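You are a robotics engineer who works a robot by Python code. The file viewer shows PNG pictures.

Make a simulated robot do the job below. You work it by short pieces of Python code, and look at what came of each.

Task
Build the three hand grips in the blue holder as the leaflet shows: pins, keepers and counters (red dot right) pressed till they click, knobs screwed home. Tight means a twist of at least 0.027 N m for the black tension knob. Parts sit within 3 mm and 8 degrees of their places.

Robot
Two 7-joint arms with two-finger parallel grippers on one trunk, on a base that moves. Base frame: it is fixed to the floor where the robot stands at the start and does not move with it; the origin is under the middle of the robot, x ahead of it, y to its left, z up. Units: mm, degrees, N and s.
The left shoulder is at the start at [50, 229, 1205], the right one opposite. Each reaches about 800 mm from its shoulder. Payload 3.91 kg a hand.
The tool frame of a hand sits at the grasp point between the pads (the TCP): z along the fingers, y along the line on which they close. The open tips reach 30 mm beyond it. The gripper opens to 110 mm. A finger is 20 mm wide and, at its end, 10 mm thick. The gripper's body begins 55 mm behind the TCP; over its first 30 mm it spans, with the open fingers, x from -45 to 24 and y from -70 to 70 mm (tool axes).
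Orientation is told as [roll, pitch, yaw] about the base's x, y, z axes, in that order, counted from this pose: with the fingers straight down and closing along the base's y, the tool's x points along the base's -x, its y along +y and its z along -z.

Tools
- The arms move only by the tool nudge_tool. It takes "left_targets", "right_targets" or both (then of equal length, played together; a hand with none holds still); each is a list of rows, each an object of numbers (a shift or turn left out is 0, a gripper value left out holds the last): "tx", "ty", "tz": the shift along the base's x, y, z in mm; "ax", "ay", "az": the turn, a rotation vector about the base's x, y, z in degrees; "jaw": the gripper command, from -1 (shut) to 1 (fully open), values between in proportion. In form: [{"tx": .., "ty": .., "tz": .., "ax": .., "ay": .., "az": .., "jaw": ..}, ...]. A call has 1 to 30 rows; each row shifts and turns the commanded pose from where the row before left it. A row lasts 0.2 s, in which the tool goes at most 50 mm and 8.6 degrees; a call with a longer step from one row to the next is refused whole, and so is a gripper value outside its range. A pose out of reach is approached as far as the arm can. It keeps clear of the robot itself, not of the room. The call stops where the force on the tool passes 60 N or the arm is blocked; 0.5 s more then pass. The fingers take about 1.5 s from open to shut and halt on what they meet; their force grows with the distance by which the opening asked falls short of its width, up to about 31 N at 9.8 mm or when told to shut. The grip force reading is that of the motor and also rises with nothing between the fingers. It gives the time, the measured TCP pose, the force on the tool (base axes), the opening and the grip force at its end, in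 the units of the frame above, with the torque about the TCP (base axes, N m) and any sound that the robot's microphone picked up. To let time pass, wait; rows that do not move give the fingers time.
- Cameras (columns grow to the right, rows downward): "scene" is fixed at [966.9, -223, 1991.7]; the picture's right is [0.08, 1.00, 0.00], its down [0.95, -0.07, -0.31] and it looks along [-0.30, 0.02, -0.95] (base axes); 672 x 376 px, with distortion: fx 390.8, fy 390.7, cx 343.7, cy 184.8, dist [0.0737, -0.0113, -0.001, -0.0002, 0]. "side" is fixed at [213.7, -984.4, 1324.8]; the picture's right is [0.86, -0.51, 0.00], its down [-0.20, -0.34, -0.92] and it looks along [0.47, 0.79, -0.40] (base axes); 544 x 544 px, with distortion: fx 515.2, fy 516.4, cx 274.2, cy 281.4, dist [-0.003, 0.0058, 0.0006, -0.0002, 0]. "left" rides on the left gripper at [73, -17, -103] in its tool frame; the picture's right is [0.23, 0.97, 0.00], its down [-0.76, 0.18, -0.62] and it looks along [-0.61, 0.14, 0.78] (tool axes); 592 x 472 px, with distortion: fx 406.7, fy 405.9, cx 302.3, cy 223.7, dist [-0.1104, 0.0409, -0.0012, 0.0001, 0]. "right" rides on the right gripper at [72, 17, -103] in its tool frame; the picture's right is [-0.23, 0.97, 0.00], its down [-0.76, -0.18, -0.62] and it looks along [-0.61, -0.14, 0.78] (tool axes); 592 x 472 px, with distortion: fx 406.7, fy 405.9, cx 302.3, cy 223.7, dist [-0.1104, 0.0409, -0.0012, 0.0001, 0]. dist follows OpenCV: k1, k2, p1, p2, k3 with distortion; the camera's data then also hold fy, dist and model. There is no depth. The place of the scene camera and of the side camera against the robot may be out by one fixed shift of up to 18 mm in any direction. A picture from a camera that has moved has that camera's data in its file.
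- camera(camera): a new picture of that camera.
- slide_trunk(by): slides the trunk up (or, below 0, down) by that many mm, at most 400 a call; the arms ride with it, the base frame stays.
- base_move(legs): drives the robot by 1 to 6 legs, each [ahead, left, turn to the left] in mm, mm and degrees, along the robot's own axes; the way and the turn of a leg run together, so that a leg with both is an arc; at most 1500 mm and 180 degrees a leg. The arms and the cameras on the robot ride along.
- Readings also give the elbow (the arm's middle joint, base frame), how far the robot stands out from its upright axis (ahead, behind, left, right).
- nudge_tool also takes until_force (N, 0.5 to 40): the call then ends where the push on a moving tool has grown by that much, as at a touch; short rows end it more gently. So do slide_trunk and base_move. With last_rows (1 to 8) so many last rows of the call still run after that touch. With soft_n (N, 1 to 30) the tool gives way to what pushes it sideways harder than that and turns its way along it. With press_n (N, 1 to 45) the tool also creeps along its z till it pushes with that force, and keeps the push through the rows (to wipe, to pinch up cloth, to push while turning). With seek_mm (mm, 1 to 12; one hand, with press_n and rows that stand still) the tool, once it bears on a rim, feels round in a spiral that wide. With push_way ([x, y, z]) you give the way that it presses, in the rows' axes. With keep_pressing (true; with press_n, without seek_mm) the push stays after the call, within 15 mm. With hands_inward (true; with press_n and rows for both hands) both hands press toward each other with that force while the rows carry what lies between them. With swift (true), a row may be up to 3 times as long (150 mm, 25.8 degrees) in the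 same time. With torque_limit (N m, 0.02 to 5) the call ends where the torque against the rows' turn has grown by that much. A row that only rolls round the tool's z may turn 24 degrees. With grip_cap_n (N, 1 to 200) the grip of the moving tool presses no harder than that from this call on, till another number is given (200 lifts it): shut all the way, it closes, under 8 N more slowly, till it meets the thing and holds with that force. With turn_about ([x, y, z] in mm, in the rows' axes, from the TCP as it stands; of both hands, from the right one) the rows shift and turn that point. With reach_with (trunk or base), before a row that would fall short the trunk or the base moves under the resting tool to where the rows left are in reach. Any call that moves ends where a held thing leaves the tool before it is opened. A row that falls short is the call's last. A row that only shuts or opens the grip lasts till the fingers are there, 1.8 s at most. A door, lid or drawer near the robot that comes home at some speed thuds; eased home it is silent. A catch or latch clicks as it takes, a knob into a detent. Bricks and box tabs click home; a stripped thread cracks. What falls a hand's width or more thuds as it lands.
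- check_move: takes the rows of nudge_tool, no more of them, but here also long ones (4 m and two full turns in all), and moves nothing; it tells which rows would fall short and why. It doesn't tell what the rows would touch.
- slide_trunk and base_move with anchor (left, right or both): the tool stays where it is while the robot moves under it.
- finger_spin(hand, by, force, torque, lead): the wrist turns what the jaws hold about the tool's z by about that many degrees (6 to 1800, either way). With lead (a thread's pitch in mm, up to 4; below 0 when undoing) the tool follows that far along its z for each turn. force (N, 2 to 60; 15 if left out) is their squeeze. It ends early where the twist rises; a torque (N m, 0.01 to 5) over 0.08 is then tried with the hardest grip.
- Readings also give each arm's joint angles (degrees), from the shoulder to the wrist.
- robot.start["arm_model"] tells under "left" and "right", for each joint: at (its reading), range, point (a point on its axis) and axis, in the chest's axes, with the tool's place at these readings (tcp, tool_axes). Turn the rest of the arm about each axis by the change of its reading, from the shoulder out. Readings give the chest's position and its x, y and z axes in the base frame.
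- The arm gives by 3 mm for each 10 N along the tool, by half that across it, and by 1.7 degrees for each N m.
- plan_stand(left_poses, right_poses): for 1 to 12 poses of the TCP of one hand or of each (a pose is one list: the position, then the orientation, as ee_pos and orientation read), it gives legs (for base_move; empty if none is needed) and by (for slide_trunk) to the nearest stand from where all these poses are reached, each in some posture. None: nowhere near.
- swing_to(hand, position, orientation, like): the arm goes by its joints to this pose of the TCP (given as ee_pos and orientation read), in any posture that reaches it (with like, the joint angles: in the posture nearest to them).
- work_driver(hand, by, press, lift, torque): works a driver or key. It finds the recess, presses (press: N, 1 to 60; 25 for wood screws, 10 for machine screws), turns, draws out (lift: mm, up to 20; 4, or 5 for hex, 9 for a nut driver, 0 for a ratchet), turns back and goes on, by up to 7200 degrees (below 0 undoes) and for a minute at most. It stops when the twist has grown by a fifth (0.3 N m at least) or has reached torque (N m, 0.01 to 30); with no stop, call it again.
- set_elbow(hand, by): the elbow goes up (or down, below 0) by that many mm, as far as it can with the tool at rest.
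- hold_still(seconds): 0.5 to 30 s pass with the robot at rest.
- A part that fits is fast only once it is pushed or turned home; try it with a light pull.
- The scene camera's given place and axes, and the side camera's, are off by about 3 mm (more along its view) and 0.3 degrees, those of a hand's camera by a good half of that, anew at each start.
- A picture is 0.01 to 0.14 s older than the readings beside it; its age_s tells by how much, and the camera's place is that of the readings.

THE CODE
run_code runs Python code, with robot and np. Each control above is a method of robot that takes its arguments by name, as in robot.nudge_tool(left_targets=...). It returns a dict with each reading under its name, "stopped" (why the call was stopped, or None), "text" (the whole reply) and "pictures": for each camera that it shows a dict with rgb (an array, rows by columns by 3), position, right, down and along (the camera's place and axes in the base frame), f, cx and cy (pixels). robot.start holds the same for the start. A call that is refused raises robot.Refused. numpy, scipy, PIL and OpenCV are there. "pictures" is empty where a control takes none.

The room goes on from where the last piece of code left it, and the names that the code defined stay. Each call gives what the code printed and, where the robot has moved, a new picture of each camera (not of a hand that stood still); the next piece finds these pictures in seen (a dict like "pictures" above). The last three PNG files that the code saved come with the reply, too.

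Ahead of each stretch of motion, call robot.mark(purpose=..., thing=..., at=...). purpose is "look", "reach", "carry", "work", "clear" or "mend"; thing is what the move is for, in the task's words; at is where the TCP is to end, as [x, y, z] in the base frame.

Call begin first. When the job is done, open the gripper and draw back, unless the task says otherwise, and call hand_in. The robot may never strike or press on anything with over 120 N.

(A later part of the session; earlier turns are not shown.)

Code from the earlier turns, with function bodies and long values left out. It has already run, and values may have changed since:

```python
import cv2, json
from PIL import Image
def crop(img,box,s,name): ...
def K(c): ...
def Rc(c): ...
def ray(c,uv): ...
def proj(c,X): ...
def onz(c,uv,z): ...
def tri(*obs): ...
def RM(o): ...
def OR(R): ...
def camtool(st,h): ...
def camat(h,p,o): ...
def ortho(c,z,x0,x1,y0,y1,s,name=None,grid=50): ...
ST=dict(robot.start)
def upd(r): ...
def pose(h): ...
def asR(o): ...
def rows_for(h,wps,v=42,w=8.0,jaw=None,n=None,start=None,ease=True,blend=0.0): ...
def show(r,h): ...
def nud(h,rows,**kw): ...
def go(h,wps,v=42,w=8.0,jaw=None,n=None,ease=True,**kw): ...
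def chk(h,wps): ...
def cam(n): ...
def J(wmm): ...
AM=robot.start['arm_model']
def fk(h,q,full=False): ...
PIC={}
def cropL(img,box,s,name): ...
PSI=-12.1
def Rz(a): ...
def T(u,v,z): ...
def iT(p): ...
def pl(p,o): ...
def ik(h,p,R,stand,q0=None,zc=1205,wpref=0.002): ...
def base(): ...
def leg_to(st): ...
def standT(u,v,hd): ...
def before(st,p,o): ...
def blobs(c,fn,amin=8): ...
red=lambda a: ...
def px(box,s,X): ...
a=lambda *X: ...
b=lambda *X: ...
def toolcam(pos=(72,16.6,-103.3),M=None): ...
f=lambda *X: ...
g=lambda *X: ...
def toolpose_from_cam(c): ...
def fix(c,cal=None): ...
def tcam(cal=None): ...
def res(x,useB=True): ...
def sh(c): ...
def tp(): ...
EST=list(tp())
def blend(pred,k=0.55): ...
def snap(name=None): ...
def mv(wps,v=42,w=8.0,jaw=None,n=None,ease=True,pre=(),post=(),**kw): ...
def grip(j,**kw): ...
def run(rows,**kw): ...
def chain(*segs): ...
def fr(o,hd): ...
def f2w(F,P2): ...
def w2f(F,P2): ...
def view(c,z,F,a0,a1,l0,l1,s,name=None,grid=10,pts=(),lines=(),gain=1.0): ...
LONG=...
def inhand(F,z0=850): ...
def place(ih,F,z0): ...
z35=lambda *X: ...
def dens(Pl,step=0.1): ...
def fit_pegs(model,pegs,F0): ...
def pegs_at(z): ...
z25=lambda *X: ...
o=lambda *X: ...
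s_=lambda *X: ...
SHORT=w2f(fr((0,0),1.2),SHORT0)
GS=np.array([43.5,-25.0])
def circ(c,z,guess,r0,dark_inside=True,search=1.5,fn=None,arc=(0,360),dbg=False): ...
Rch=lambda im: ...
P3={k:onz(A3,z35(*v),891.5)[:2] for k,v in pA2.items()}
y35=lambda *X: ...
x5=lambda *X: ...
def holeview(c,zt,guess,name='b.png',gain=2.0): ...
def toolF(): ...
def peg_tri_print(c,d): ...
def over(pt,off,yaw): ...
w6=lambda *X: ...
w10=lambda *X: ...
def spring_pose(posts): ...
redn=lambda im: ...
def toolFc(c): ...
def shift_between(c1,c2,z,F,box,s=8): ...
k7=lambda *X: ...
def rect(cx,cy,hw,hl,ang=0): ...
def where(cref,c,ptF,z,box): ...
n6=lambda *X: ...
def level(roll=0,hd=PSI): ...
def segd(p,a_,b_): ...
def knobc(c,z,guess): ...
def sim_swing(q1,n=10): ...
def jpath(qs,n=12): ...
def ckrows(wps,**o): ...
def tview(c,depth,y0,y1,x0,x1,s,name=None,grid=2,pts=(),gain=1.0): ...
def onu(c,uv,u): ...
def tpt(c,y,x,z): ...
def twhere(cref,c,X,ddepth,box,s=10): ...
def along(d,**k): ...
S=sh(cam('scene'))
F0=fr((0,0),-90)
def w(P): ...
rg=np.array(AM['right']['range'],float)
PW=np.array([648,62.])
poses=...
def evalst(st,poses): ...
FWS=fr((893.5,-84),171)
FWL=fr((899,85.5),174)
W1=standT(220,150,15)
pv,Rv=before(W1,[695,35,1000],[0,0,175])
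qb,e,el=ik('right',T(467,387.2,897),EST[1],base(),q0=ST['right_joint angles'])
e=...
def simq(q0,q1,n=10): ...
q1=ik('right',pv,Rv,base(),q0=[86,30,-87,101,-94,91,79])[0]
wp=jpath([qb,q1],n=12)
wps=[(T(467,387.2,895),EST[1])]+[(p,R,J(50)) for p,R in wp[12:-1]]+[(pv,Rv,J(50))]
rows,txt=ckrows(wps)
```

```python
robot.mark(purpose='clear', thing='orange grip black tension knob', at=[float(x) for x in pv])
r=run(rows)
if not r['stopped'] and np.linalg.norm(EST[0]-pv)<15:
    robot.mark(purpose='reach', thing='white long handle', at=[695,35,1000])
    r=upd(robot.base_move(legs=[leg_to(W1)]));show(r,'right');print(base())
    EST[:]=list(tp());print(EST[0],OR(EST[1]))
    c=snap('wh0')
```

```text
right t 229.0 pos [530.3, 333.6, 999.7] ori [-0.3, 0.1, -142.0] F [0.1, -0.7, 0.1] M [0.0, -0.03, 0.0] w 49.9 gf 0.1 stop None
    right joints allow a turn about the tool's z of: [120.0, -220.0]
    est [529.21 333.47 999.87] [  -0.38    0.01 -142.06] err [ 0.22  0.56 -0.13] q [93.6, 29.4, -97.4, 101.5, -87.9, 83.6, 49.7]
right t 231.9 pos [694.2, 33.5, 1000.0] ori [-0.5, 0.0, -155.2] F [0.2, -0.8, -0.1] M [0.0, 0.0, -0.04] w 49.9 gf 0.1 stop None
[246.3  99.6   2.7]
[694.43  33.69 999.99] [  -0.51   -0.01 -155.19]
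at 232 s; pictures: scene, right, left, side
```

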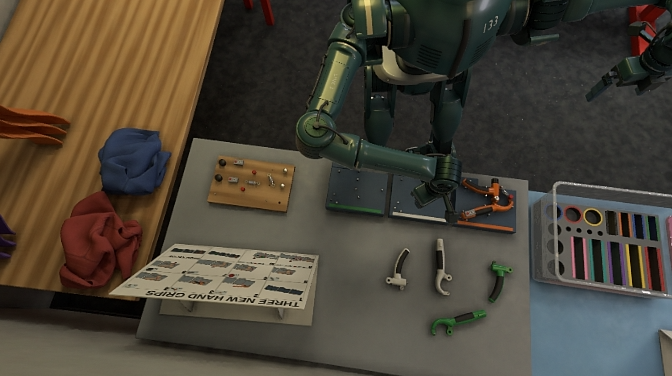

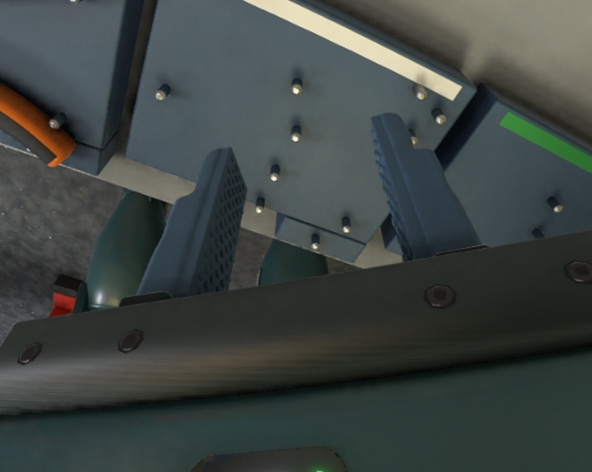

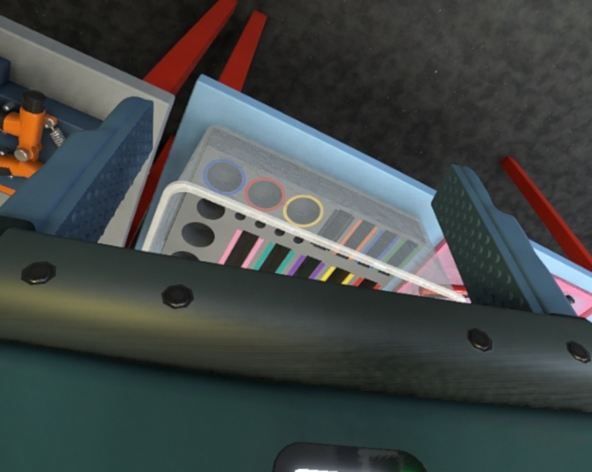

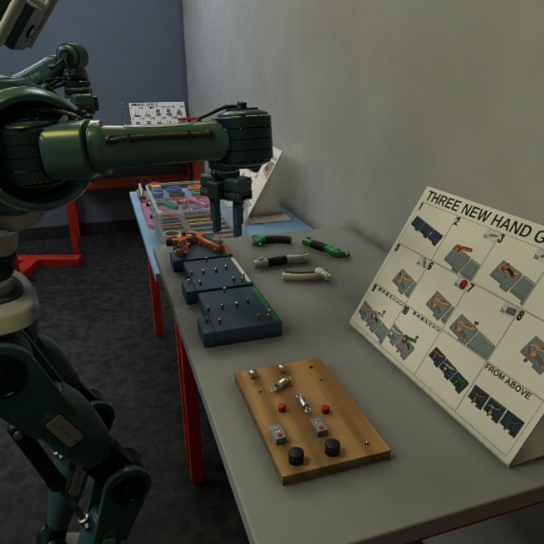

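```python
cl=cam('left');cropL(cl['rgb'],(0,70,90,190),7,'a.png')
c=PIC['wh0']
FO=fr((687.5,248.5),PSI)   # orange pivot frame, table axes
PALL=dict(P3);PALL['leF']=np.array([741.3,157.8]);PALL['leE']=np.array([730.3,142.]);PALL['hook']=np.array([713.5,294.3])
PL={k:w2f(FO,v) for k,v in PALL.items()};print(PL)
FW=fr((648,62),PSI)
view(c,891.5,FW,-80,100,-130,80,5,'b.png',grid=20,pts=[(*v,2.5) for v in PL.values()],gain=1.5)
```

```text
{'snN': array([-34.12, -24.2 ]), 'snF': array([ -7.53, -24.3 ]), 'lnN': array([ 21.57, -25.79]), 'lnF': array([ 47.6 , -15.25]), 'seN': array([-47.59, -70.15]), 'seF': array([-25.77, -82.82]), 'leN': array([ 46.8, -86.8]), 'leF': array([ 71.62, -77.41]), 'leE': array([ 64.17, -95.16]), 'hook': array([15.82, 50.23])}
at 232 s; pictures: a.png, b.png
```

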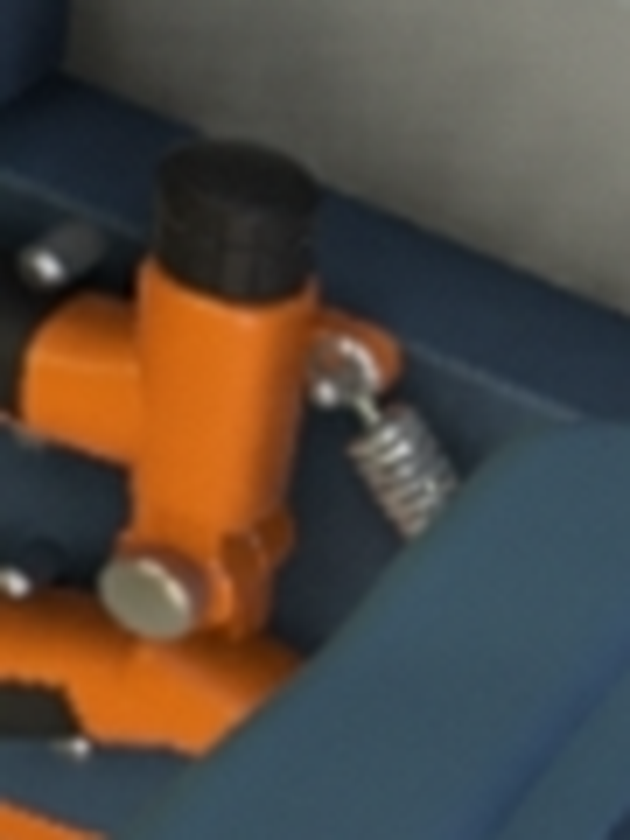

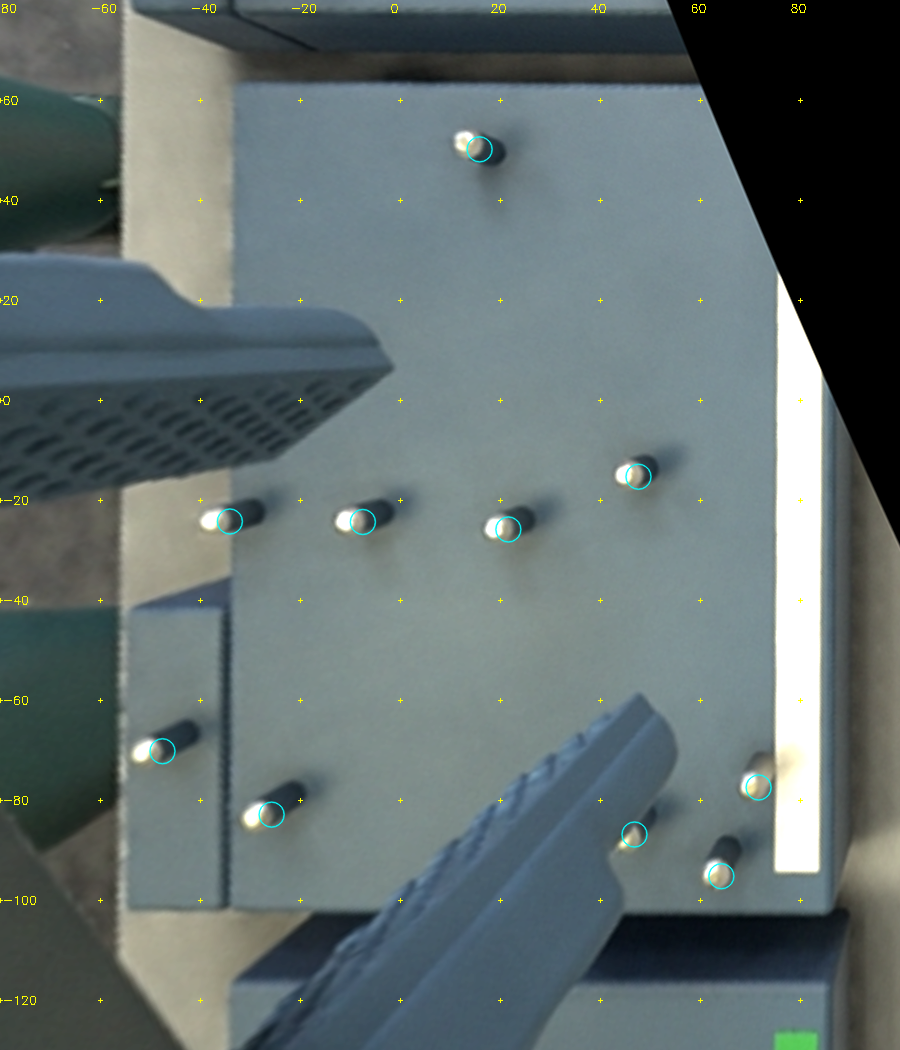

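```python
g=f2w(FWL,(55,21.3));print(g)
robot.mark(purpose='reach', thing='white long handle', at=[float(g[0]),float(g[1]),884])
r=mv([(np.r_[g-[15,4],965],[0,0,176]),(np.r_[g,930],[0,0,174])],jaw=J(50))
c=snap('wl0')
view(c,866,FWL,-60,120,-20,60,6,'a.png',grid=10,lines=[LONG],gain=1.0)
```

```text
[842.07  70.07]
right t 233.5 pos [839.2, 70.1, 927.6] ori [0.2, 0.2, 174.0] F [-0.4, -0.1, -0.1] M [0.02, -0.01, 0.04] w 49.9 gf 0.0 stop None
    right joints allow a turn about the tool's z of: [120.0, -220.0]
    est [839.08  69.81 927.78] [  0.17   0.06 174.  ] err [-2.99 -0.26 -2.22] q [84.1, 6.2, -98.3, 48.9, -88.8, 79.6, 51.7]
at 233 s; pictures: scene, right, side, a.png
```

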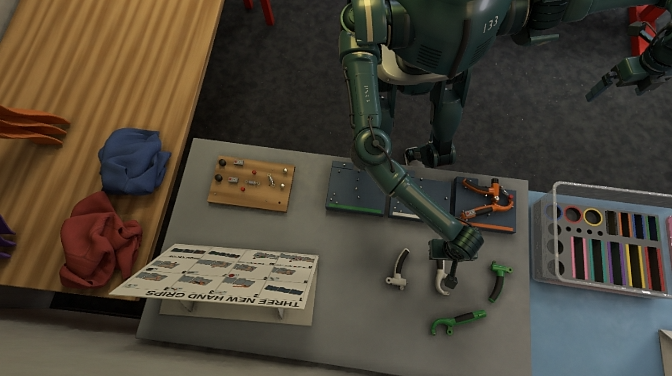

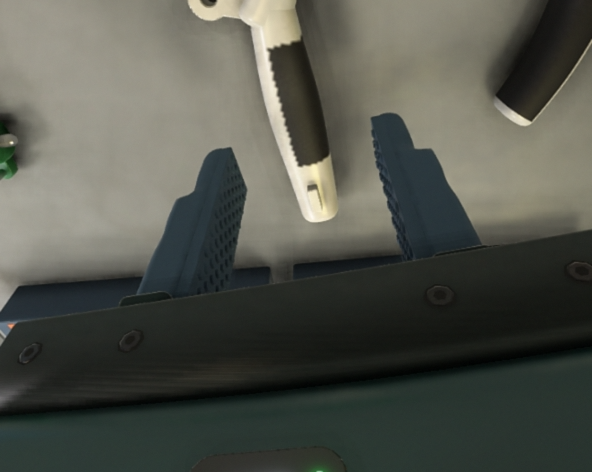

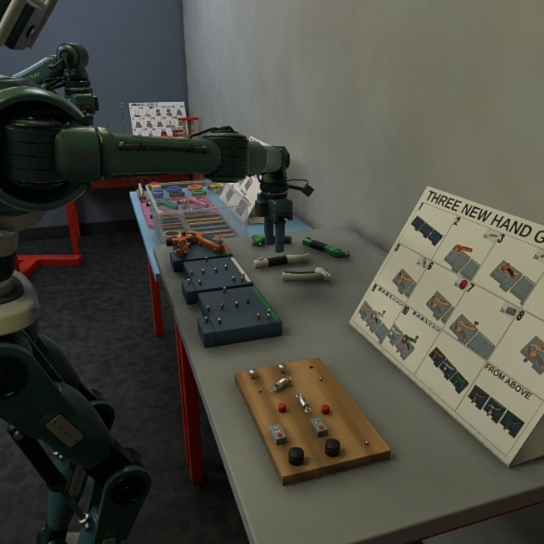

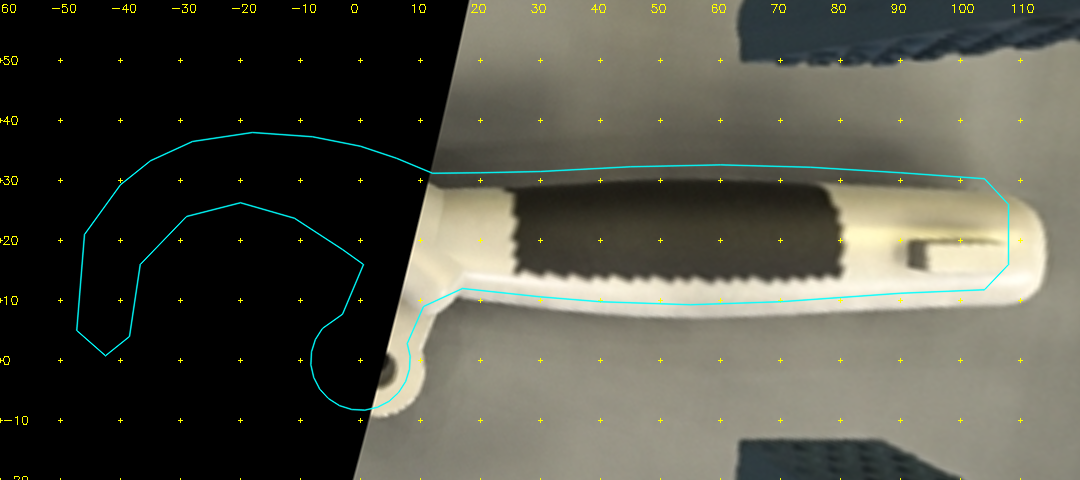

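```python
r=upd(robot.hold_still(seconds=0.5)) if False else None
c0=cam('right');p,R=toolpose_from_cam(c0);print(p,OR(R),EST[0])
c=PIC['wl0']
hh=circ(c,860.5,f2w(FWL,(2.5,-1.5)),3.25,fn=Rch,arc=(174-80,174+80));print(hh)
hh2=circ(c,860.5,f2w(FWL,(2.,-1.5)),8.2,dark_inside=False,fn=Rch,arc=(174-80,174+10));print(hh2)
F=fr(f2w(FWL,(2.0,-1.8)),174.2)
i1=view(c,861,F,-10,120,-15,45,7,grid=10,lines=[LONG],gain=1.0)
co=PIC['ol4'];print(co['tp'][0],OR(co['tp'][1]),PIC['ol5']['tp'][0])
Image.fromarray(i1).save('a.png')
Image.fromarray(np.hstack([PIC['ol4']['rgb'],PIC['ol5']['rgb']])).save('b.png')
```

```text
[838.96  69.52 927.96] [  0.13  -0.08 173.99] [839.08  69.81 927.78]
(array([895.72,  88.69]), np.float64(3.0712534755814116), 0.14194651359105137)
(array([895.8 ,  88.71]), np.float64(8.0367765035249), 0.027349461506892325)
[1010.17 -212.63  884.2 ] [ -0.22  -0.05 -70.02] [1010.77 -212.39  884.45]
at 233 s; pictures: a.png, b.png
```

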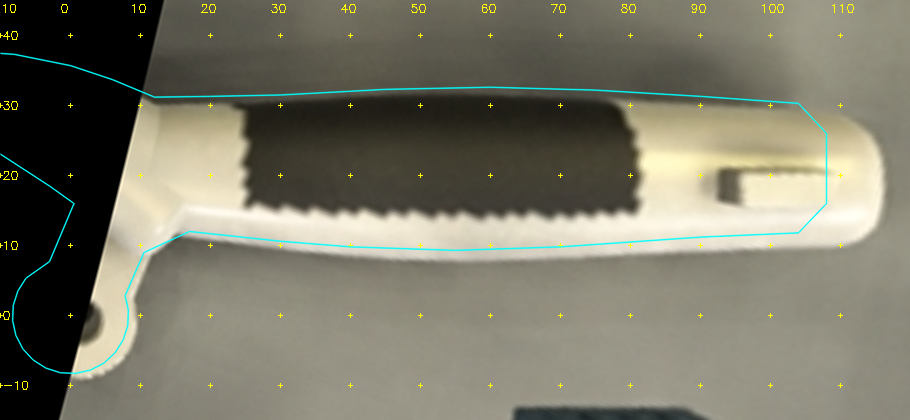

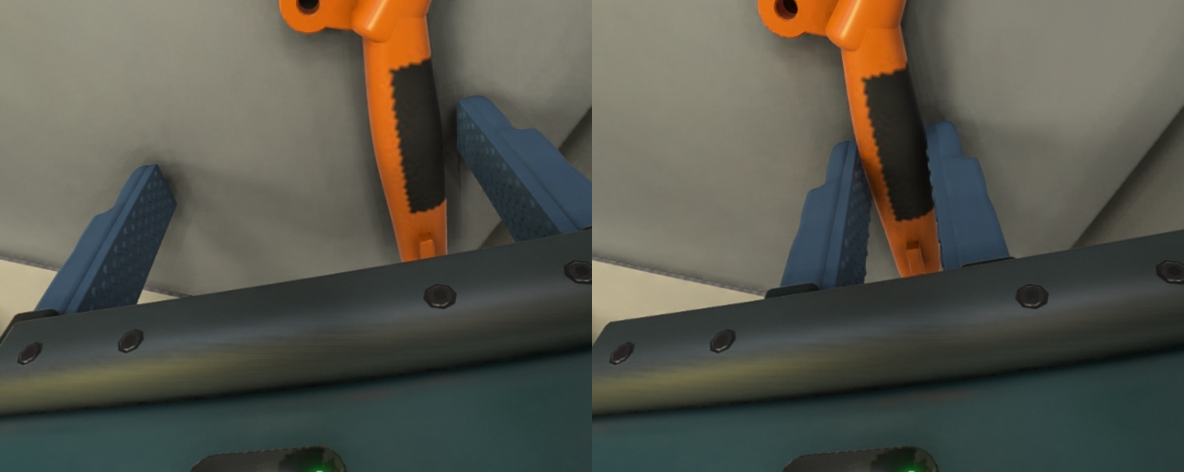

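```python
co=PIC['ol5'];ho=circ(co,860.5,onz(co,[196,6],860.5),3.25,fn=Rch);print('orange hole in tool frame',w2f(toolFc(co),ho[0]))
print({k:np.round(w2f(fr((687.5,248.5),-79.5),v),1) for k,v in PALL.items()})
FWL=fr((895.8,88.7),174.0)
g=f2w(FWL,(51,21.2));print(g)
r=mv([(np.r_[g,905],[0,0,174]),(np.r_[g,884],[0,0,174])],v=20,jaw=J(42))
c=snap('wl1')
view(c,861,FWL,-10,120,-15,55,7,'a.png',grid=10,lines=[LONG],gain=1.0)
```

```text
orange hole in tool frame [-19.51  57.42]
{'snN': array([  9.2, -40.8]), 'snF': array([ 19.5, -16.3]), 'lnN': array([32.1, 10. ]), 'lnF': array([32.4, 38.1]), 'seN': array([ 46.5, -70.9]), 'seF': array([ 66.6, -55.6]), 'leN': array([98.1,  9.9]), 'leF': array([99. , 36.4]), 'leE': array([112.5,  22.7]), 'hook': array([-40.3,  33.9])}
[842.86  72.95]
right t 234.6 pos [844.9, 72.3, 885.2] ori [0.2, 0.2, 174.0] F [0.2, 0.1, 0.9] M [-0.04, -0.01, 0.02] w 42.0 gf 0.1 stop None
    right joints allow a turn about the tool's z of: [120.0, -220.0]
    est [843.7   72.55 884.74] [  0.11   0.04 174.03] err [ 0.84 -0.4   0.74] q [79.8, 2.4, -99.1, 40.9, -89.8, 76.2, 48.0]
at 235 s; pictures: scene, right, side, a.png
```

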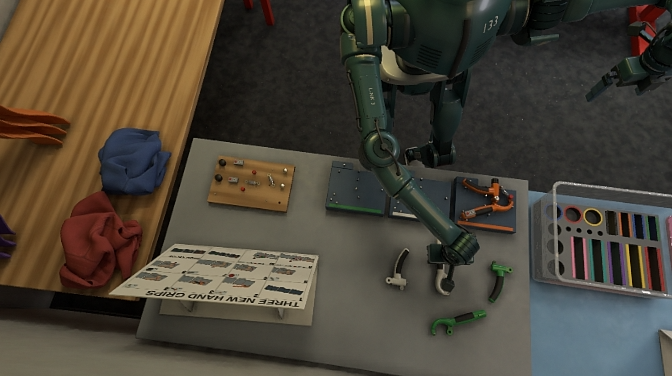

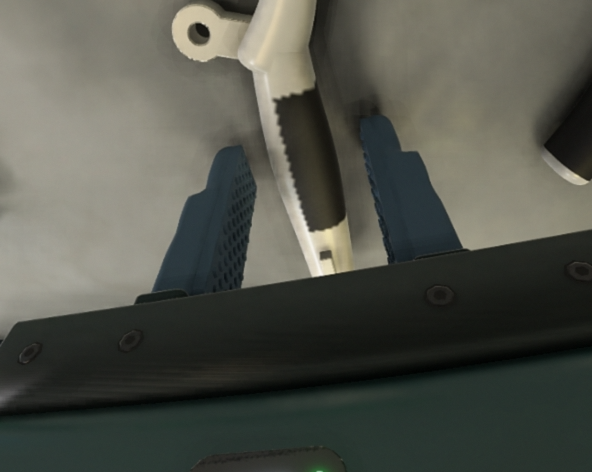

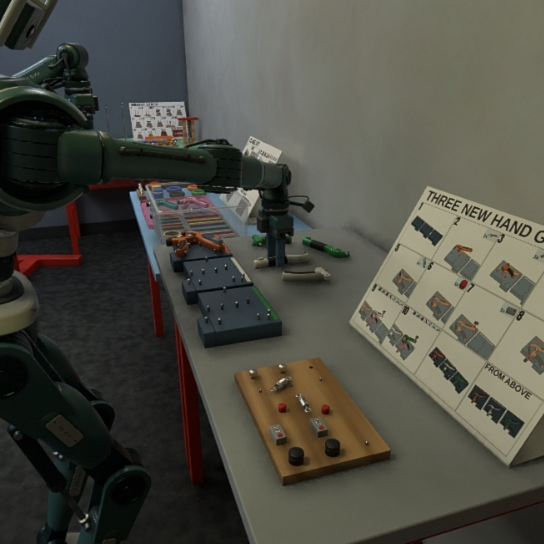

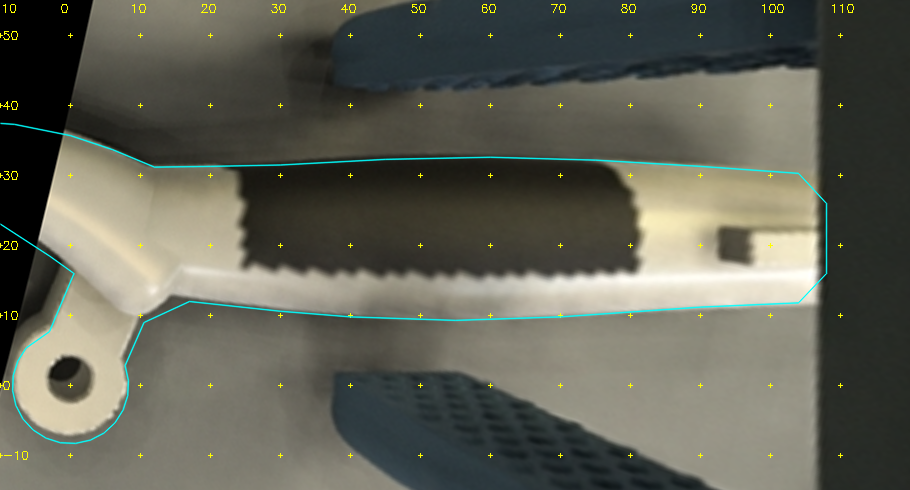

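```python
r=grip(-1)
c=snap('wl2')
hh=circ(c,860.5,f2w(FWL,(0,0.5)),3.25,fn=Rch,arc=(174-150,174+20));print(hh)
hh2=circ(c,860.5,f2w(FWL,(0,0.5)),8.1,dark_inside=False,fn=Rch,arc=(174+130,174+340));print(hh2)
F=fr(hh2[0],174.0)
view(c,861,F,-10,120,-15,55,7,'a.png',grid=10,lines=[LONG],gain=1.0)
print(w2f(toolFc(c),hh2[0]))
```

```text
right t 235.4 pos [844.8, 72.4, 885.0] ori [0.2, 0.2, 174.0] F [0.1, -0.1, 0.0] M [-0.01, 0.0, -0.01] w 22.8 gf 31.2 stop None
    right joints allow a turn about the tool's z of: [120.0, -220.0]
(array([896.02,  88.13]), np.float64(3.1335220669054396), 0.053585549106394126)
(array([896.09,  87.83]), np.float64(8.029050279181451), 0.09637166539333997)
[-20.72  50.18]
at 235 s; pictures: scene, right, side, a.png
```

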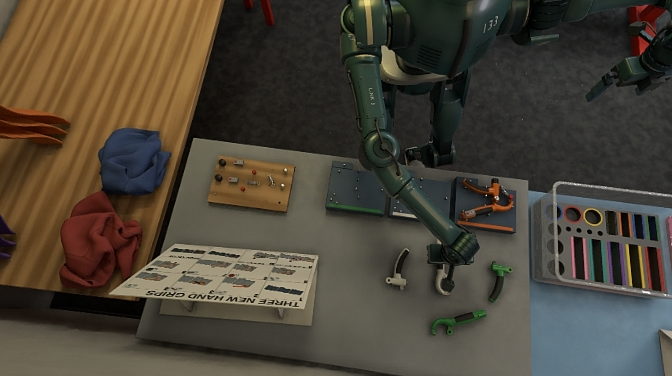

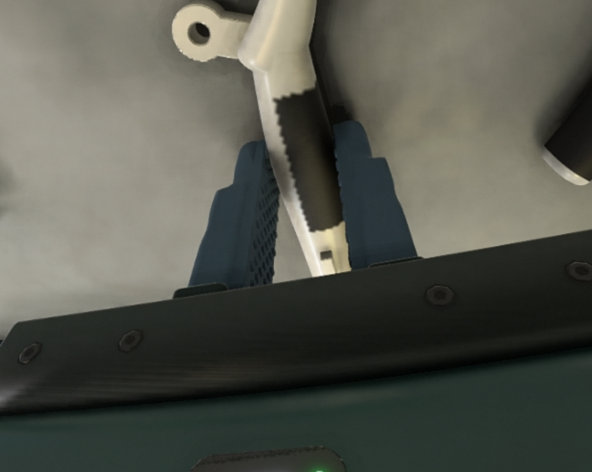

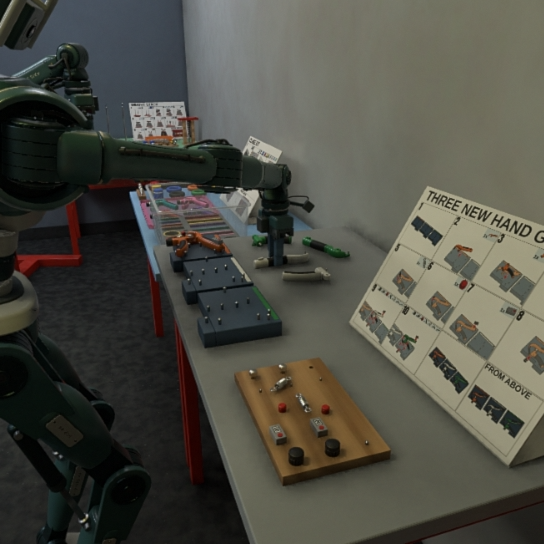

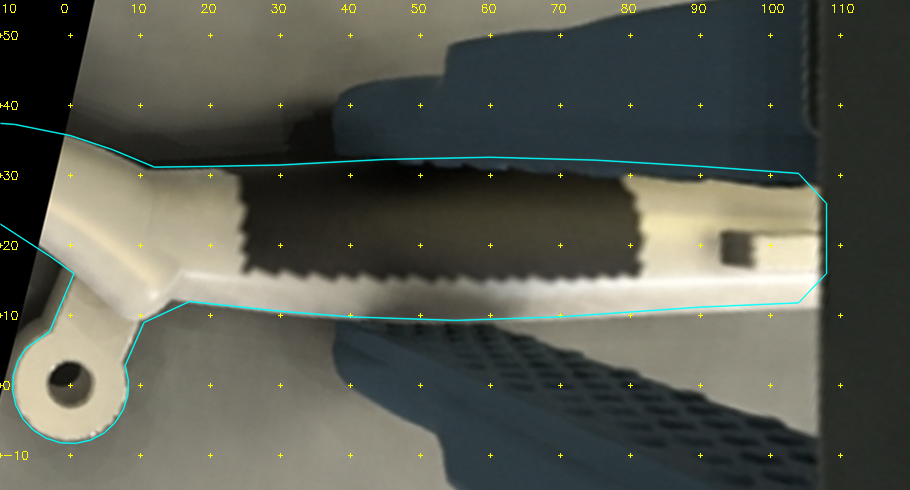

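```python
IH=inhand(fr((896.05,88.0),173.9),850.5);print(IH)
PW=np.array([646.6,62.4])
ph,oh=place(IH,fr(PW,-79.5),881.5);print(ph,oh)
robot.mark(purpose='carry', thing='white long handle', at=[float(x) for x in ph])
p0=EST[0].copy()
r=mv([(p0+[0,0,30],None),(p0+[-25,-8,75],[0,0,185]),(np.r_[ph[:2]+[15,3],962],[0,0,-88]),(np.r_[ph[:2],942],oh)])
c=snap('wh1')
FW=fr(PW,-79.5)
PH={k:w2f(fr((687.5,248.5),-79.5),v) for k,v in PALL.items()}
i1=view(c,891.5,FW,-10,125,-50,55,7,'a.png',grid=10,lines=[LONG],pts=[(*v,2.5) for v in PH.values()],gain=1.3)
for k in ['oh0','oh1','oh2','oh3','oh4']: print(k,PIC[k]['tp'][0],OR(PIC[k]['tp'][1]))
```

```text
{'off': array([50.07, 21.02]), 'dyaw': np.float64(0.14432680610497073), 'dz': np.float64(34.459359216378516), 'tilt': array([0.16, 0.07])}
[676.39  17.   915.96] [0, 0, np.float64(-79.35567319389503)]
right t 239.0 pos [676.9, 17.7, 943.2] ori [-0.1, 0.0, -79.3] F [0.1, 0.2, -1.0] M [-0.02, 0.0, -0.01] w 22.8 gf 30.9 stop None
    right joints allow a turn about the tool's z of: [200.0, -140.0]
    est [676.6   17.93 942.35] [ -0.08  -0.05 -79.35] err [0.21 0.93 0.35] q [88.4, 32.0, -101.5, 105.3, -94.6, 78.5, -24.0]
oh0 [785.22 250.84 984.66] [  0.07   0.01 -77.96]
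oh1 [720.97 194.65 937.77] [  0.06   0.06 -77.85]
oh2 [720.48 197.   915.54] [  0.05   0.02 -77.35]
oh3 [720.51 196.97 915.52] [  0.05   0.01 -77.36]
oh4 [744.11 129.58 985.21] [  -0.01    0.11 -130.07]
at 239 s; pictures: scene, right, side, a.png
```

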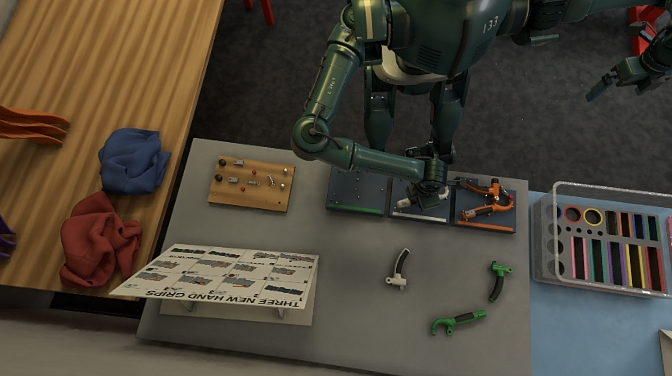

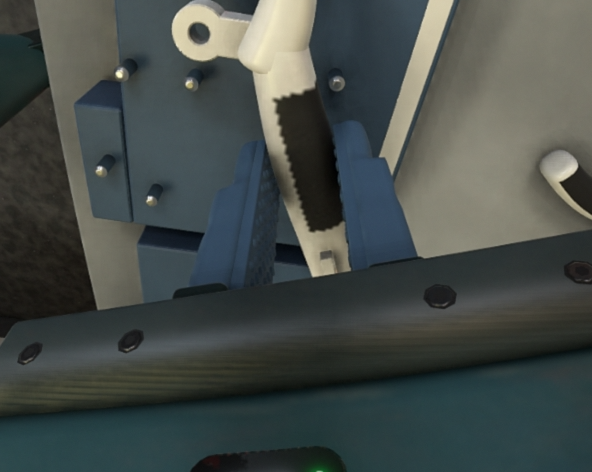

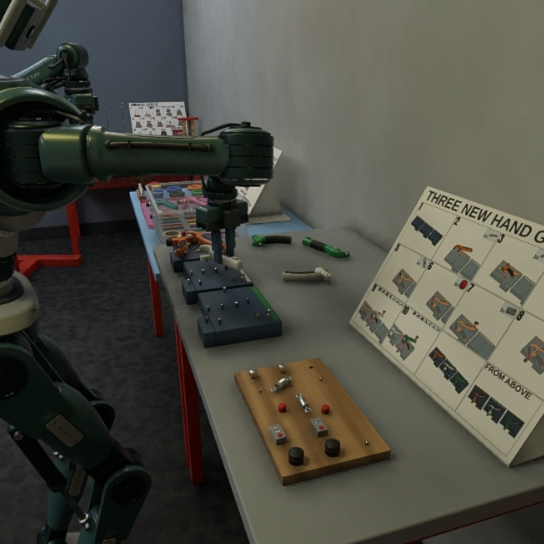

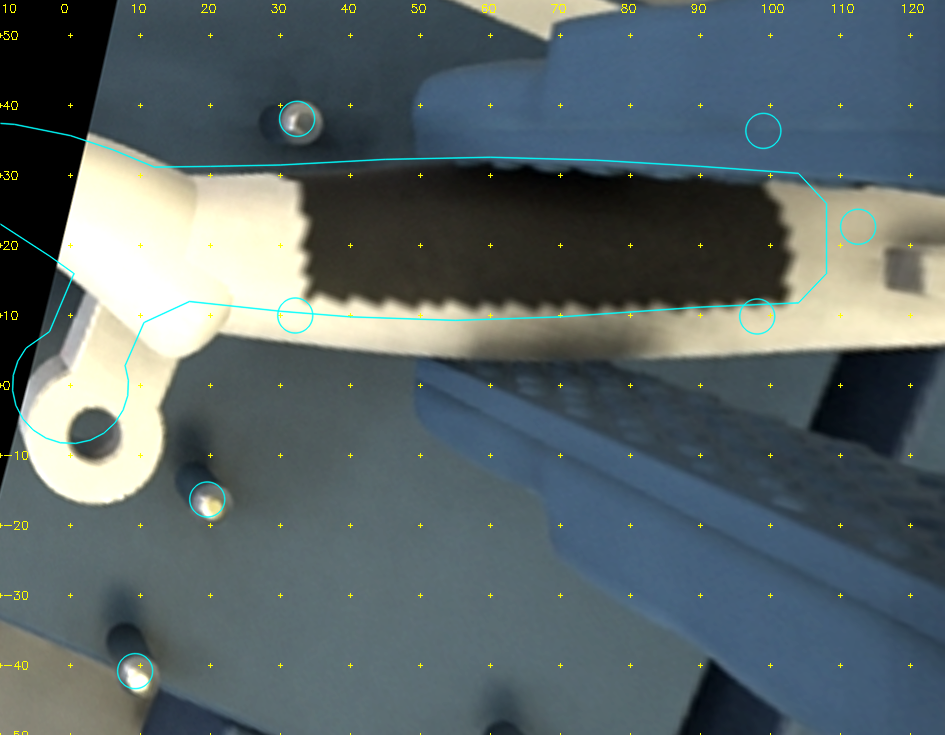

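```python
def pegmatch(cref,pref,c,pguess,z=890.5,h=4.5,s=10,sr=4):
    g=lambda im:cv2.cvtColor(im,cv2.COLOR_RGB2GRAY).astype(np.float32)
    g1=g(view(cref,z,fr(pref,0),-h,h,-h,h,s,grid=0));g2=g(view(c,z,fr(pguess,0),-h-sr,h+sr,-h-sr,h+sr,s,grid=0))
    m=cv2.matchTemplate(g2,g1,cv2.TM_CCOEFF_NORMED);_,mx,_,l=cv2.minMaxLoc(m)
    return np.array(pguess)+[l[0]/s-sr,-(l[1]/s-sr)],round(mx,2)
def rigid(A,B):
    A=np.array(A);B=np.array(B);a=A-A.mean(0);b=B-B.mean(0)
    th=np.degrees(np.arctan2((a[:,0]*b[:,1]-a[:,1]*b[:,0]).sum(),(a*b).sum()));R=Rz(th)[:2,:2]
    t=B.mean(0)-R@A.mean(0);return th,t,np.round(A@R.T+t-B,2)
ks=['snN','snF','seN','seF','lnF'];D=PW-[687.5,248.5]
for ref in ['oh1','oh3']:
    B=[pegmatch(PIC[ref],P3[k],PIC['wh1'],P3[k]+D) for k in ks];print(ref,[(np.round(b[0]-P3[k],2),b[1]) for b,k in zip(B,ks)])
    print(rigid([P3[k] for k in ks],[b[0] for b in B]))
co=PIC['oh3'];ho=circ(co,891.5,(688.9,248.7),3.25,fn=Rch);print(ho)
Fo=fr(ho[0],-79.5)
i1=view(co,891.5,Fo,-10,125,-25,55,7,grid=10,lines=[LONG],pts=[(*w2f(Fo,v),2.7) for v in PALL.values()],gain=1.3)
co=PIC['oh4'];ho=circ(co,891.5,(688.9,248.7),3.25,fn=Rch);print(ho)
i2=view(co,891.5,Fo,-10,125,-25,55,7,grid=10,lines=[LONG],pts=[(*w2f(Fo,v),2.7) for v in PALL.values()],gain=1.3)
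Image.fromarray(np.vstack([i1,i2])).save('a.png')
```

```text
oh1 [(array([ -40.5, -187. ]), 0.95), (array([ -40.6, -187.2]), 0.94), (array([ -40.6, -186.9]), 0.95), (array([ -40.6, -187. ]), 0.93), (array([ -40.6, -186.8]), 0.94)]
(np.float64(0.030552741362578354), array([ -40.47, -187.33]), array([[-0.09,  0.01],
       [ 0.01,  0.23],
       [ 0.03, -0.1 ],
       [ 0.04,  0.01],
       [ 0.01, -0.15]]))
oh3 [(array([ -41.3, -187. ]), 0.93), (array([ -41.4, -187.2]), 0.94), (array([ -41.5, -187.2]), 0.93), (array([ -41.5, -187.2]), 0.93), (array([ -41.2, -186.9]), 0.9)]
(np.float64(0.03503639138002943), array([ -41.25, -187.51]), array([[-0.09, -0.11],
       [ 0.01,  0.11],
       [ 0.13,  0.08],
       [ 0.14,  0.09],
       [-0.19, -0.16]]))
(array([689.13, 248.56]), np.float64(3.059742095308764), 0.0035681780567751176)
(array([688.59, 247.89]), np.float64(3.2854458981216554), 0.09995052509730495)
at 239 s; pictures: a.png
```

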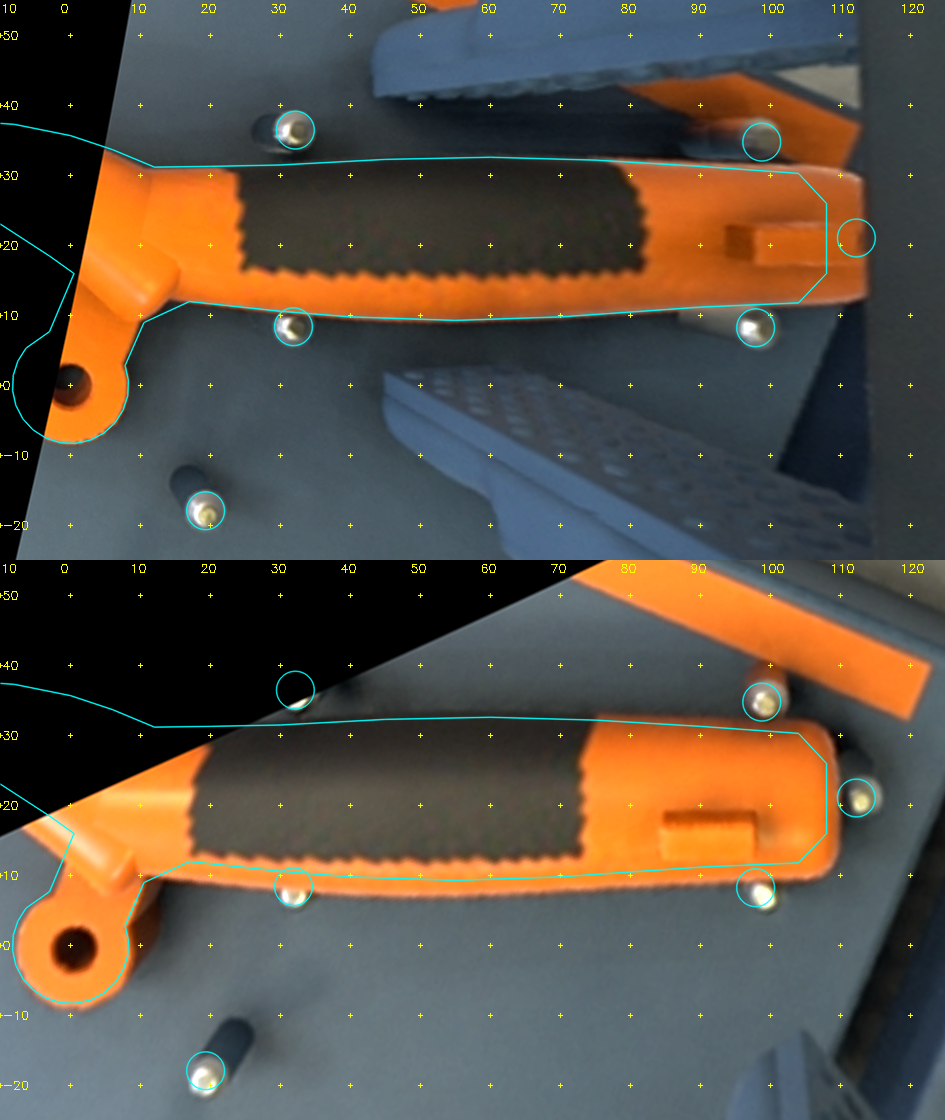

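```python
PW=np.array([648.3,61.5])
ph,oh=place(IH,fr(PW,-79.7),881.5);print(ph,oh)
r=mv([(np.r_[ph[:2],931],oh)],v=8)
c=snap('wh2')
B=[pegmatch(PIC['oh3'],P3[k],c,P3[k]+D) for k in ks];print([(np.round(b[0]-P3[k],2),b[1]) for b,k in zip(B,ks)])
zt=891.5+EST[0][2]-ph[2]
print(circ(c,zt,PW,3.25,fn=Rch,dark_inside=True))
```

```text
[677.93  15.99 915.96] [0, 0, np.float64(-79.55567319389503)]
right t 240.1 pos [678.4, 15.9, 931.6] ori [-0.1, 0.0, -79.6] F [0.2, 0.6, 0.4] M [-0.01, -0.03, 0.02] w 22.8 gf 30.7 stop None
    right joints allow a turn about the tool's z of: [200.0, -140.0]
    est [678.38  16.17 931.6 ] [ -0.07  -0.03 -79.57] err [0.44 0.18 0.6 ] q [87.3, 32.0, -102.1, 104.4, -95.7, 77.6, -24.4]
[(array([ -42. , -186.8]), 0.94), (array([ -41.9, -186.9]), 0.94), (array([ -42.3, -187.2]), 0.93), (array([ -42.2, -187.2]), 0.94), (array([ -41.4, -186.7]), 0.93)]
(array([648.96,  61.8 ]), np.float64(3.1634900044449683), 0.05649076930895247)
at 240 s; pictures: scene, right, side
```

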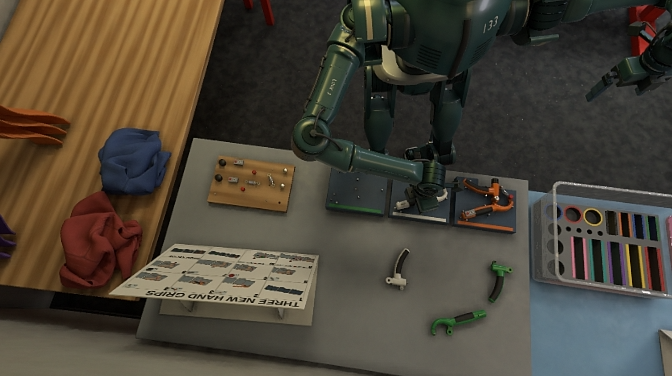

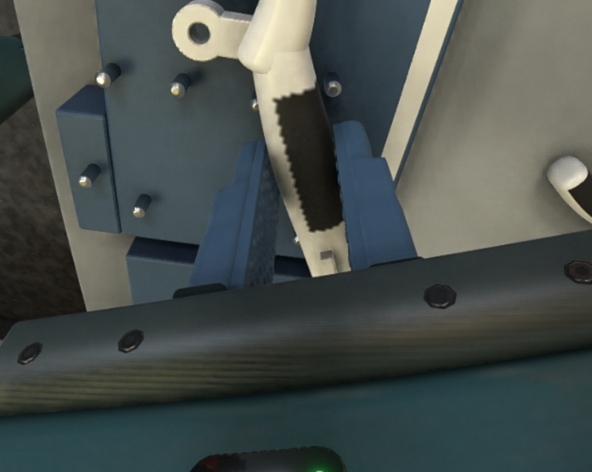

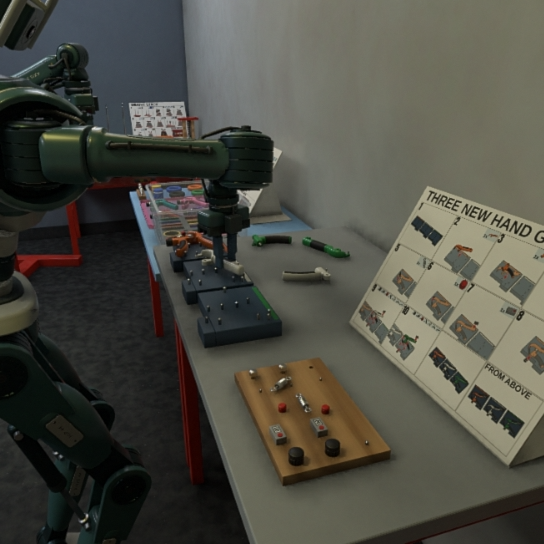

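```python
rows=[dict(tx=-0.8,ty=-0.05,tz=-3)]+[dict(tz=-3)]*3+[dict(tz=-1.5)]*4
r=run(rows,until_force=5)
c=snap('wh3')
FW=fr(PW,-79.7)
view(c,891.5,FW,-10,125,-25,55,7,'a.png',grid=10,lines=[LONG],gain=1.0)
print(circ(c,891.5,PW,3.25,fn=Rch,dark_inside=True))
```

```text
right t 242.2 pos [678.5, 17.2, 917.7] ori [-0.1, 0.0, -79.5] F [0.1, -0.1, 1.1] M [-0.01, -0.01, 0.03] w 22.8 gf 31.8 stop stopped in row 8 (right hand): the force on the tool changed by as much as was asked; the commanded pose now lies on the row's line, as far along as the tool got
    right joints allow a turn about the tool's z of: [200.0, -140.0] | stopped in row 8 (right hand): the force on the tool changed by as much as was asked; the commanded pose now lies on the row's line, as far along as the tool got
    est [678.27  17.69 917.38] [ -0.12  -0.04 -79.47] err [0.69 1.57 3.77] q [85.8, 31.8, -102.8, 103.9, -97.2, 76.4, -24.4]
(array([648.36,  62.87]), np.float64(3.143346803479437), 0.054136903341192255)
at 242 s; pictures: scene, right, side, a.png
```

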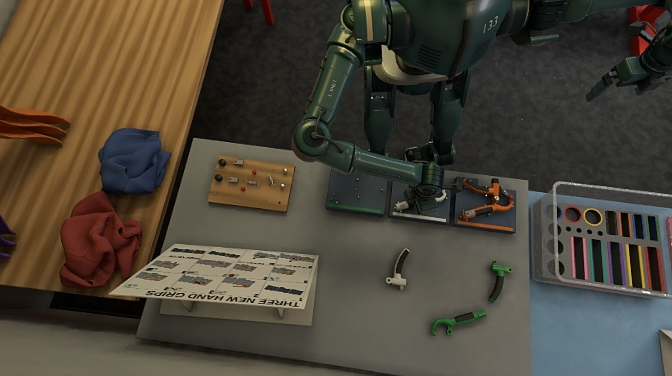

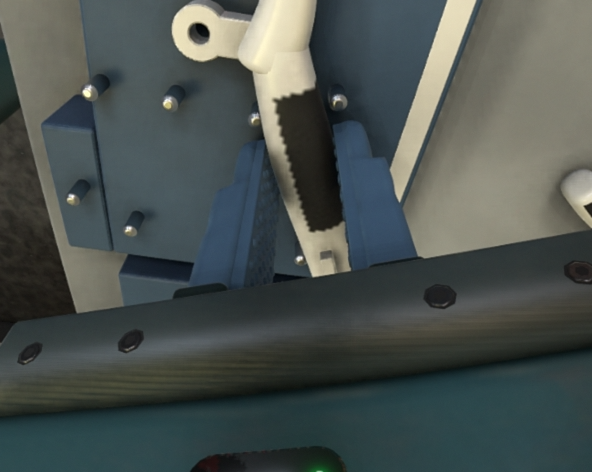

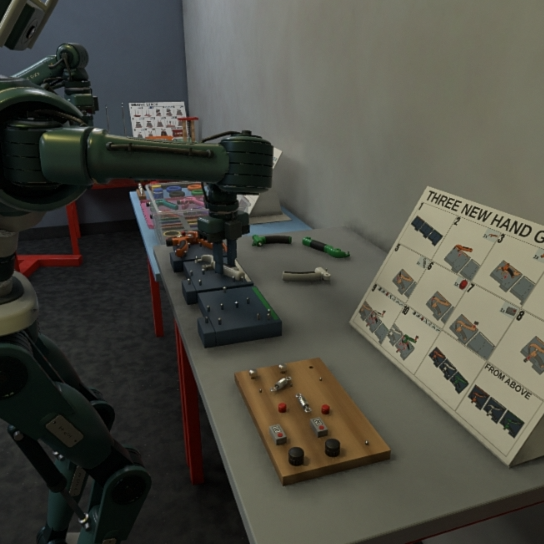

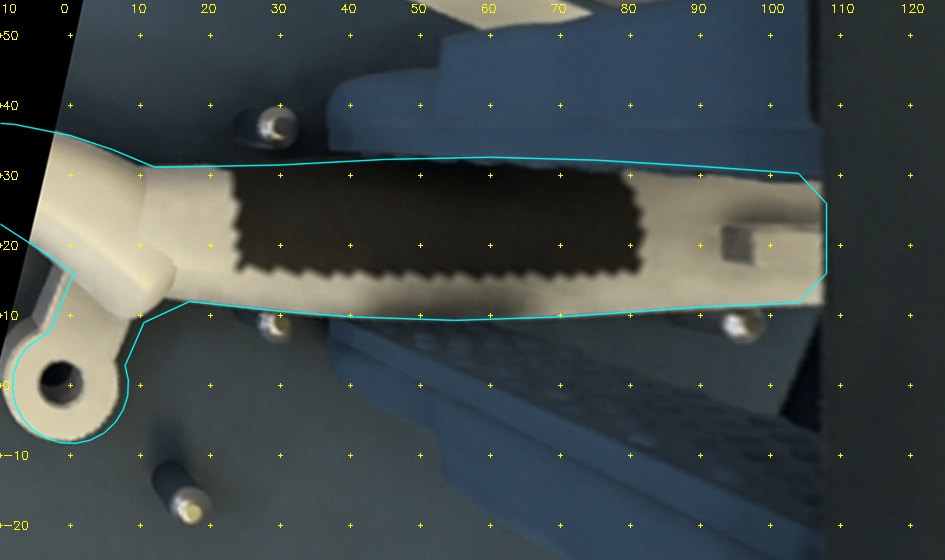

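```python
def simil(A,B):
    A=np.array(A);B=np.array(B);a=A-A.mean(0);b=B-B.mean(0)
    z=(b@[1,1j])@np.conj(a@[1,1j])/((a**2).sum());return abs(z),np.degrees(np.angle(z)),np.round((a@[1,1j])*z-(b@[1,1j]),2)
c=PIC['wh3'];k2=['snN','snF','seN','seF','lnF','lnN','leN']
B=[pegmatch(PIC['oh3'],P3[k],c,P3[k]+D) for k in k2];print([(np.round(b[0]-P3[k],2),b[1]) for b,k in zip(B,k2)])
s=simil([P3[k] for k in k2],[b[0] for b in B]);print(s)
print('camera above the pegs',c['position'][2]-890.5,'true',(c['position'][2]-890.5)/s[0],' -> TCP z in the frame of oh3',890.5+(c['position'][2]-890.5)/s[0]-(c['position'][2]-c['tp'][0][2]))
for k in ['wh1','wh2']:
    cc=PIC[k];B=[pegmatch(PIC['oh3'],P3[k_],cc,P3[k_]+D) for k_ in ks];s=simil([P3[k_] for k_ in ks],[b[0] for b in B]);print(k,cc['tp'][0][2],890.5+(cc['position'][2]-890.5)/s[0]-(cc['position'][2]-cc['tp'][0][2]))
for k in ['wl2','wh1','wh3']:
    cc=PIC[k];zt=cc['tp'][0][2]-24.46;h=circ(cc,zt,f2w(toolFc(cc),(-20.9,50.1)),3.2,fn=Rch);print(k,w2f(toolFc(cc),h[0]),h[1:])
```

```text
[(array([ -40.8, -185. ]), 0.94), (array([ -40.8, -185. ]), 0.96), (array([ -40.9, -185.2]), 0.91), (array([ -40.9, -185.1]), 0.95), (array([ -40.8, -184.8]), 0.97), (array([ -40.9, -185. ]), 0.88), (array([ -41.1, -185.2]), 0.7)]
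(np.float64(1.0009444596246921), np.float64(-0.0016771429248747445), array([-0.11-0.01j, -0.09-0.02j, -0.03+0.15j, -0.02+0.03j, -0.03-0.22j,  0.04-0.03j,  0.25+0.11j]))
camera above the pegs 128.86850587774381 true 128.74690961980403  -> TCP z in the frame of oh3 917.2537208824737
wh1 942.3546149590659 941.9185457918068
wh2 931.6009004106724 930.4128667835627
wl2 [-20.82  50.1 ] (np.float64(3.302374219913885), 0.05256707354243617)
wh1 [-20.67  50.2 ] (np.float64(3.1703204921530177), 0.04924011459326949)
wh3 [-20.73  50.11] (np.float64(3.108727829623242), 0.05093674070237242)
at 242 s; pictures: none, as the robot has not moved
```

```python
robot.mark(purpose='clear', thing='white long handle', at=[678,17,960])
r=grip(J(40))
c=snap('wh4')
B=[pegmatch(PIC['oh3'],P3[k],c,P3[k]+D) for k in k2];dd=np.median([b[0]-P3[k] for b,k in zip(B,k2)],axis=0);print(dd)
Fw=fr(Fo[:2]+dd,-79.5)
i1=view(PIC['oh3'],891.5,Fo,-10,125,-25,55,7,grid=10,lines=[LONG],gain=1.3)
i2=view(c,891.5,Fw,-10,125,-25,55,7,grid=10,lines=[LONG],gain=1.0)
Image.fromarray(np.vstack([i1,i2])).save('a.png')
print(Fw,circ(c,891.5,Fw[:2],3.25,fn=Rch))
```

```text
right t 242.7 pos [678.5, 17.2, 917.6] ori [-0.1, 0.0, -79.5] F [1.8, 0.2, 0.3] M [0.01, 0.01, 0.01] w 39.9 gf 0.1 stop None
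    right joints allow a turn about the tool's z of: [200.0, -140.0]
[ -40.9 -185. ]
[648.23  63.56 -79.5 ] (array([648.37,  62.88]), np.float64(3.141908346575708), 0.057588314081108205)
at 243 s; pictures: scene, right, side, a.png
```

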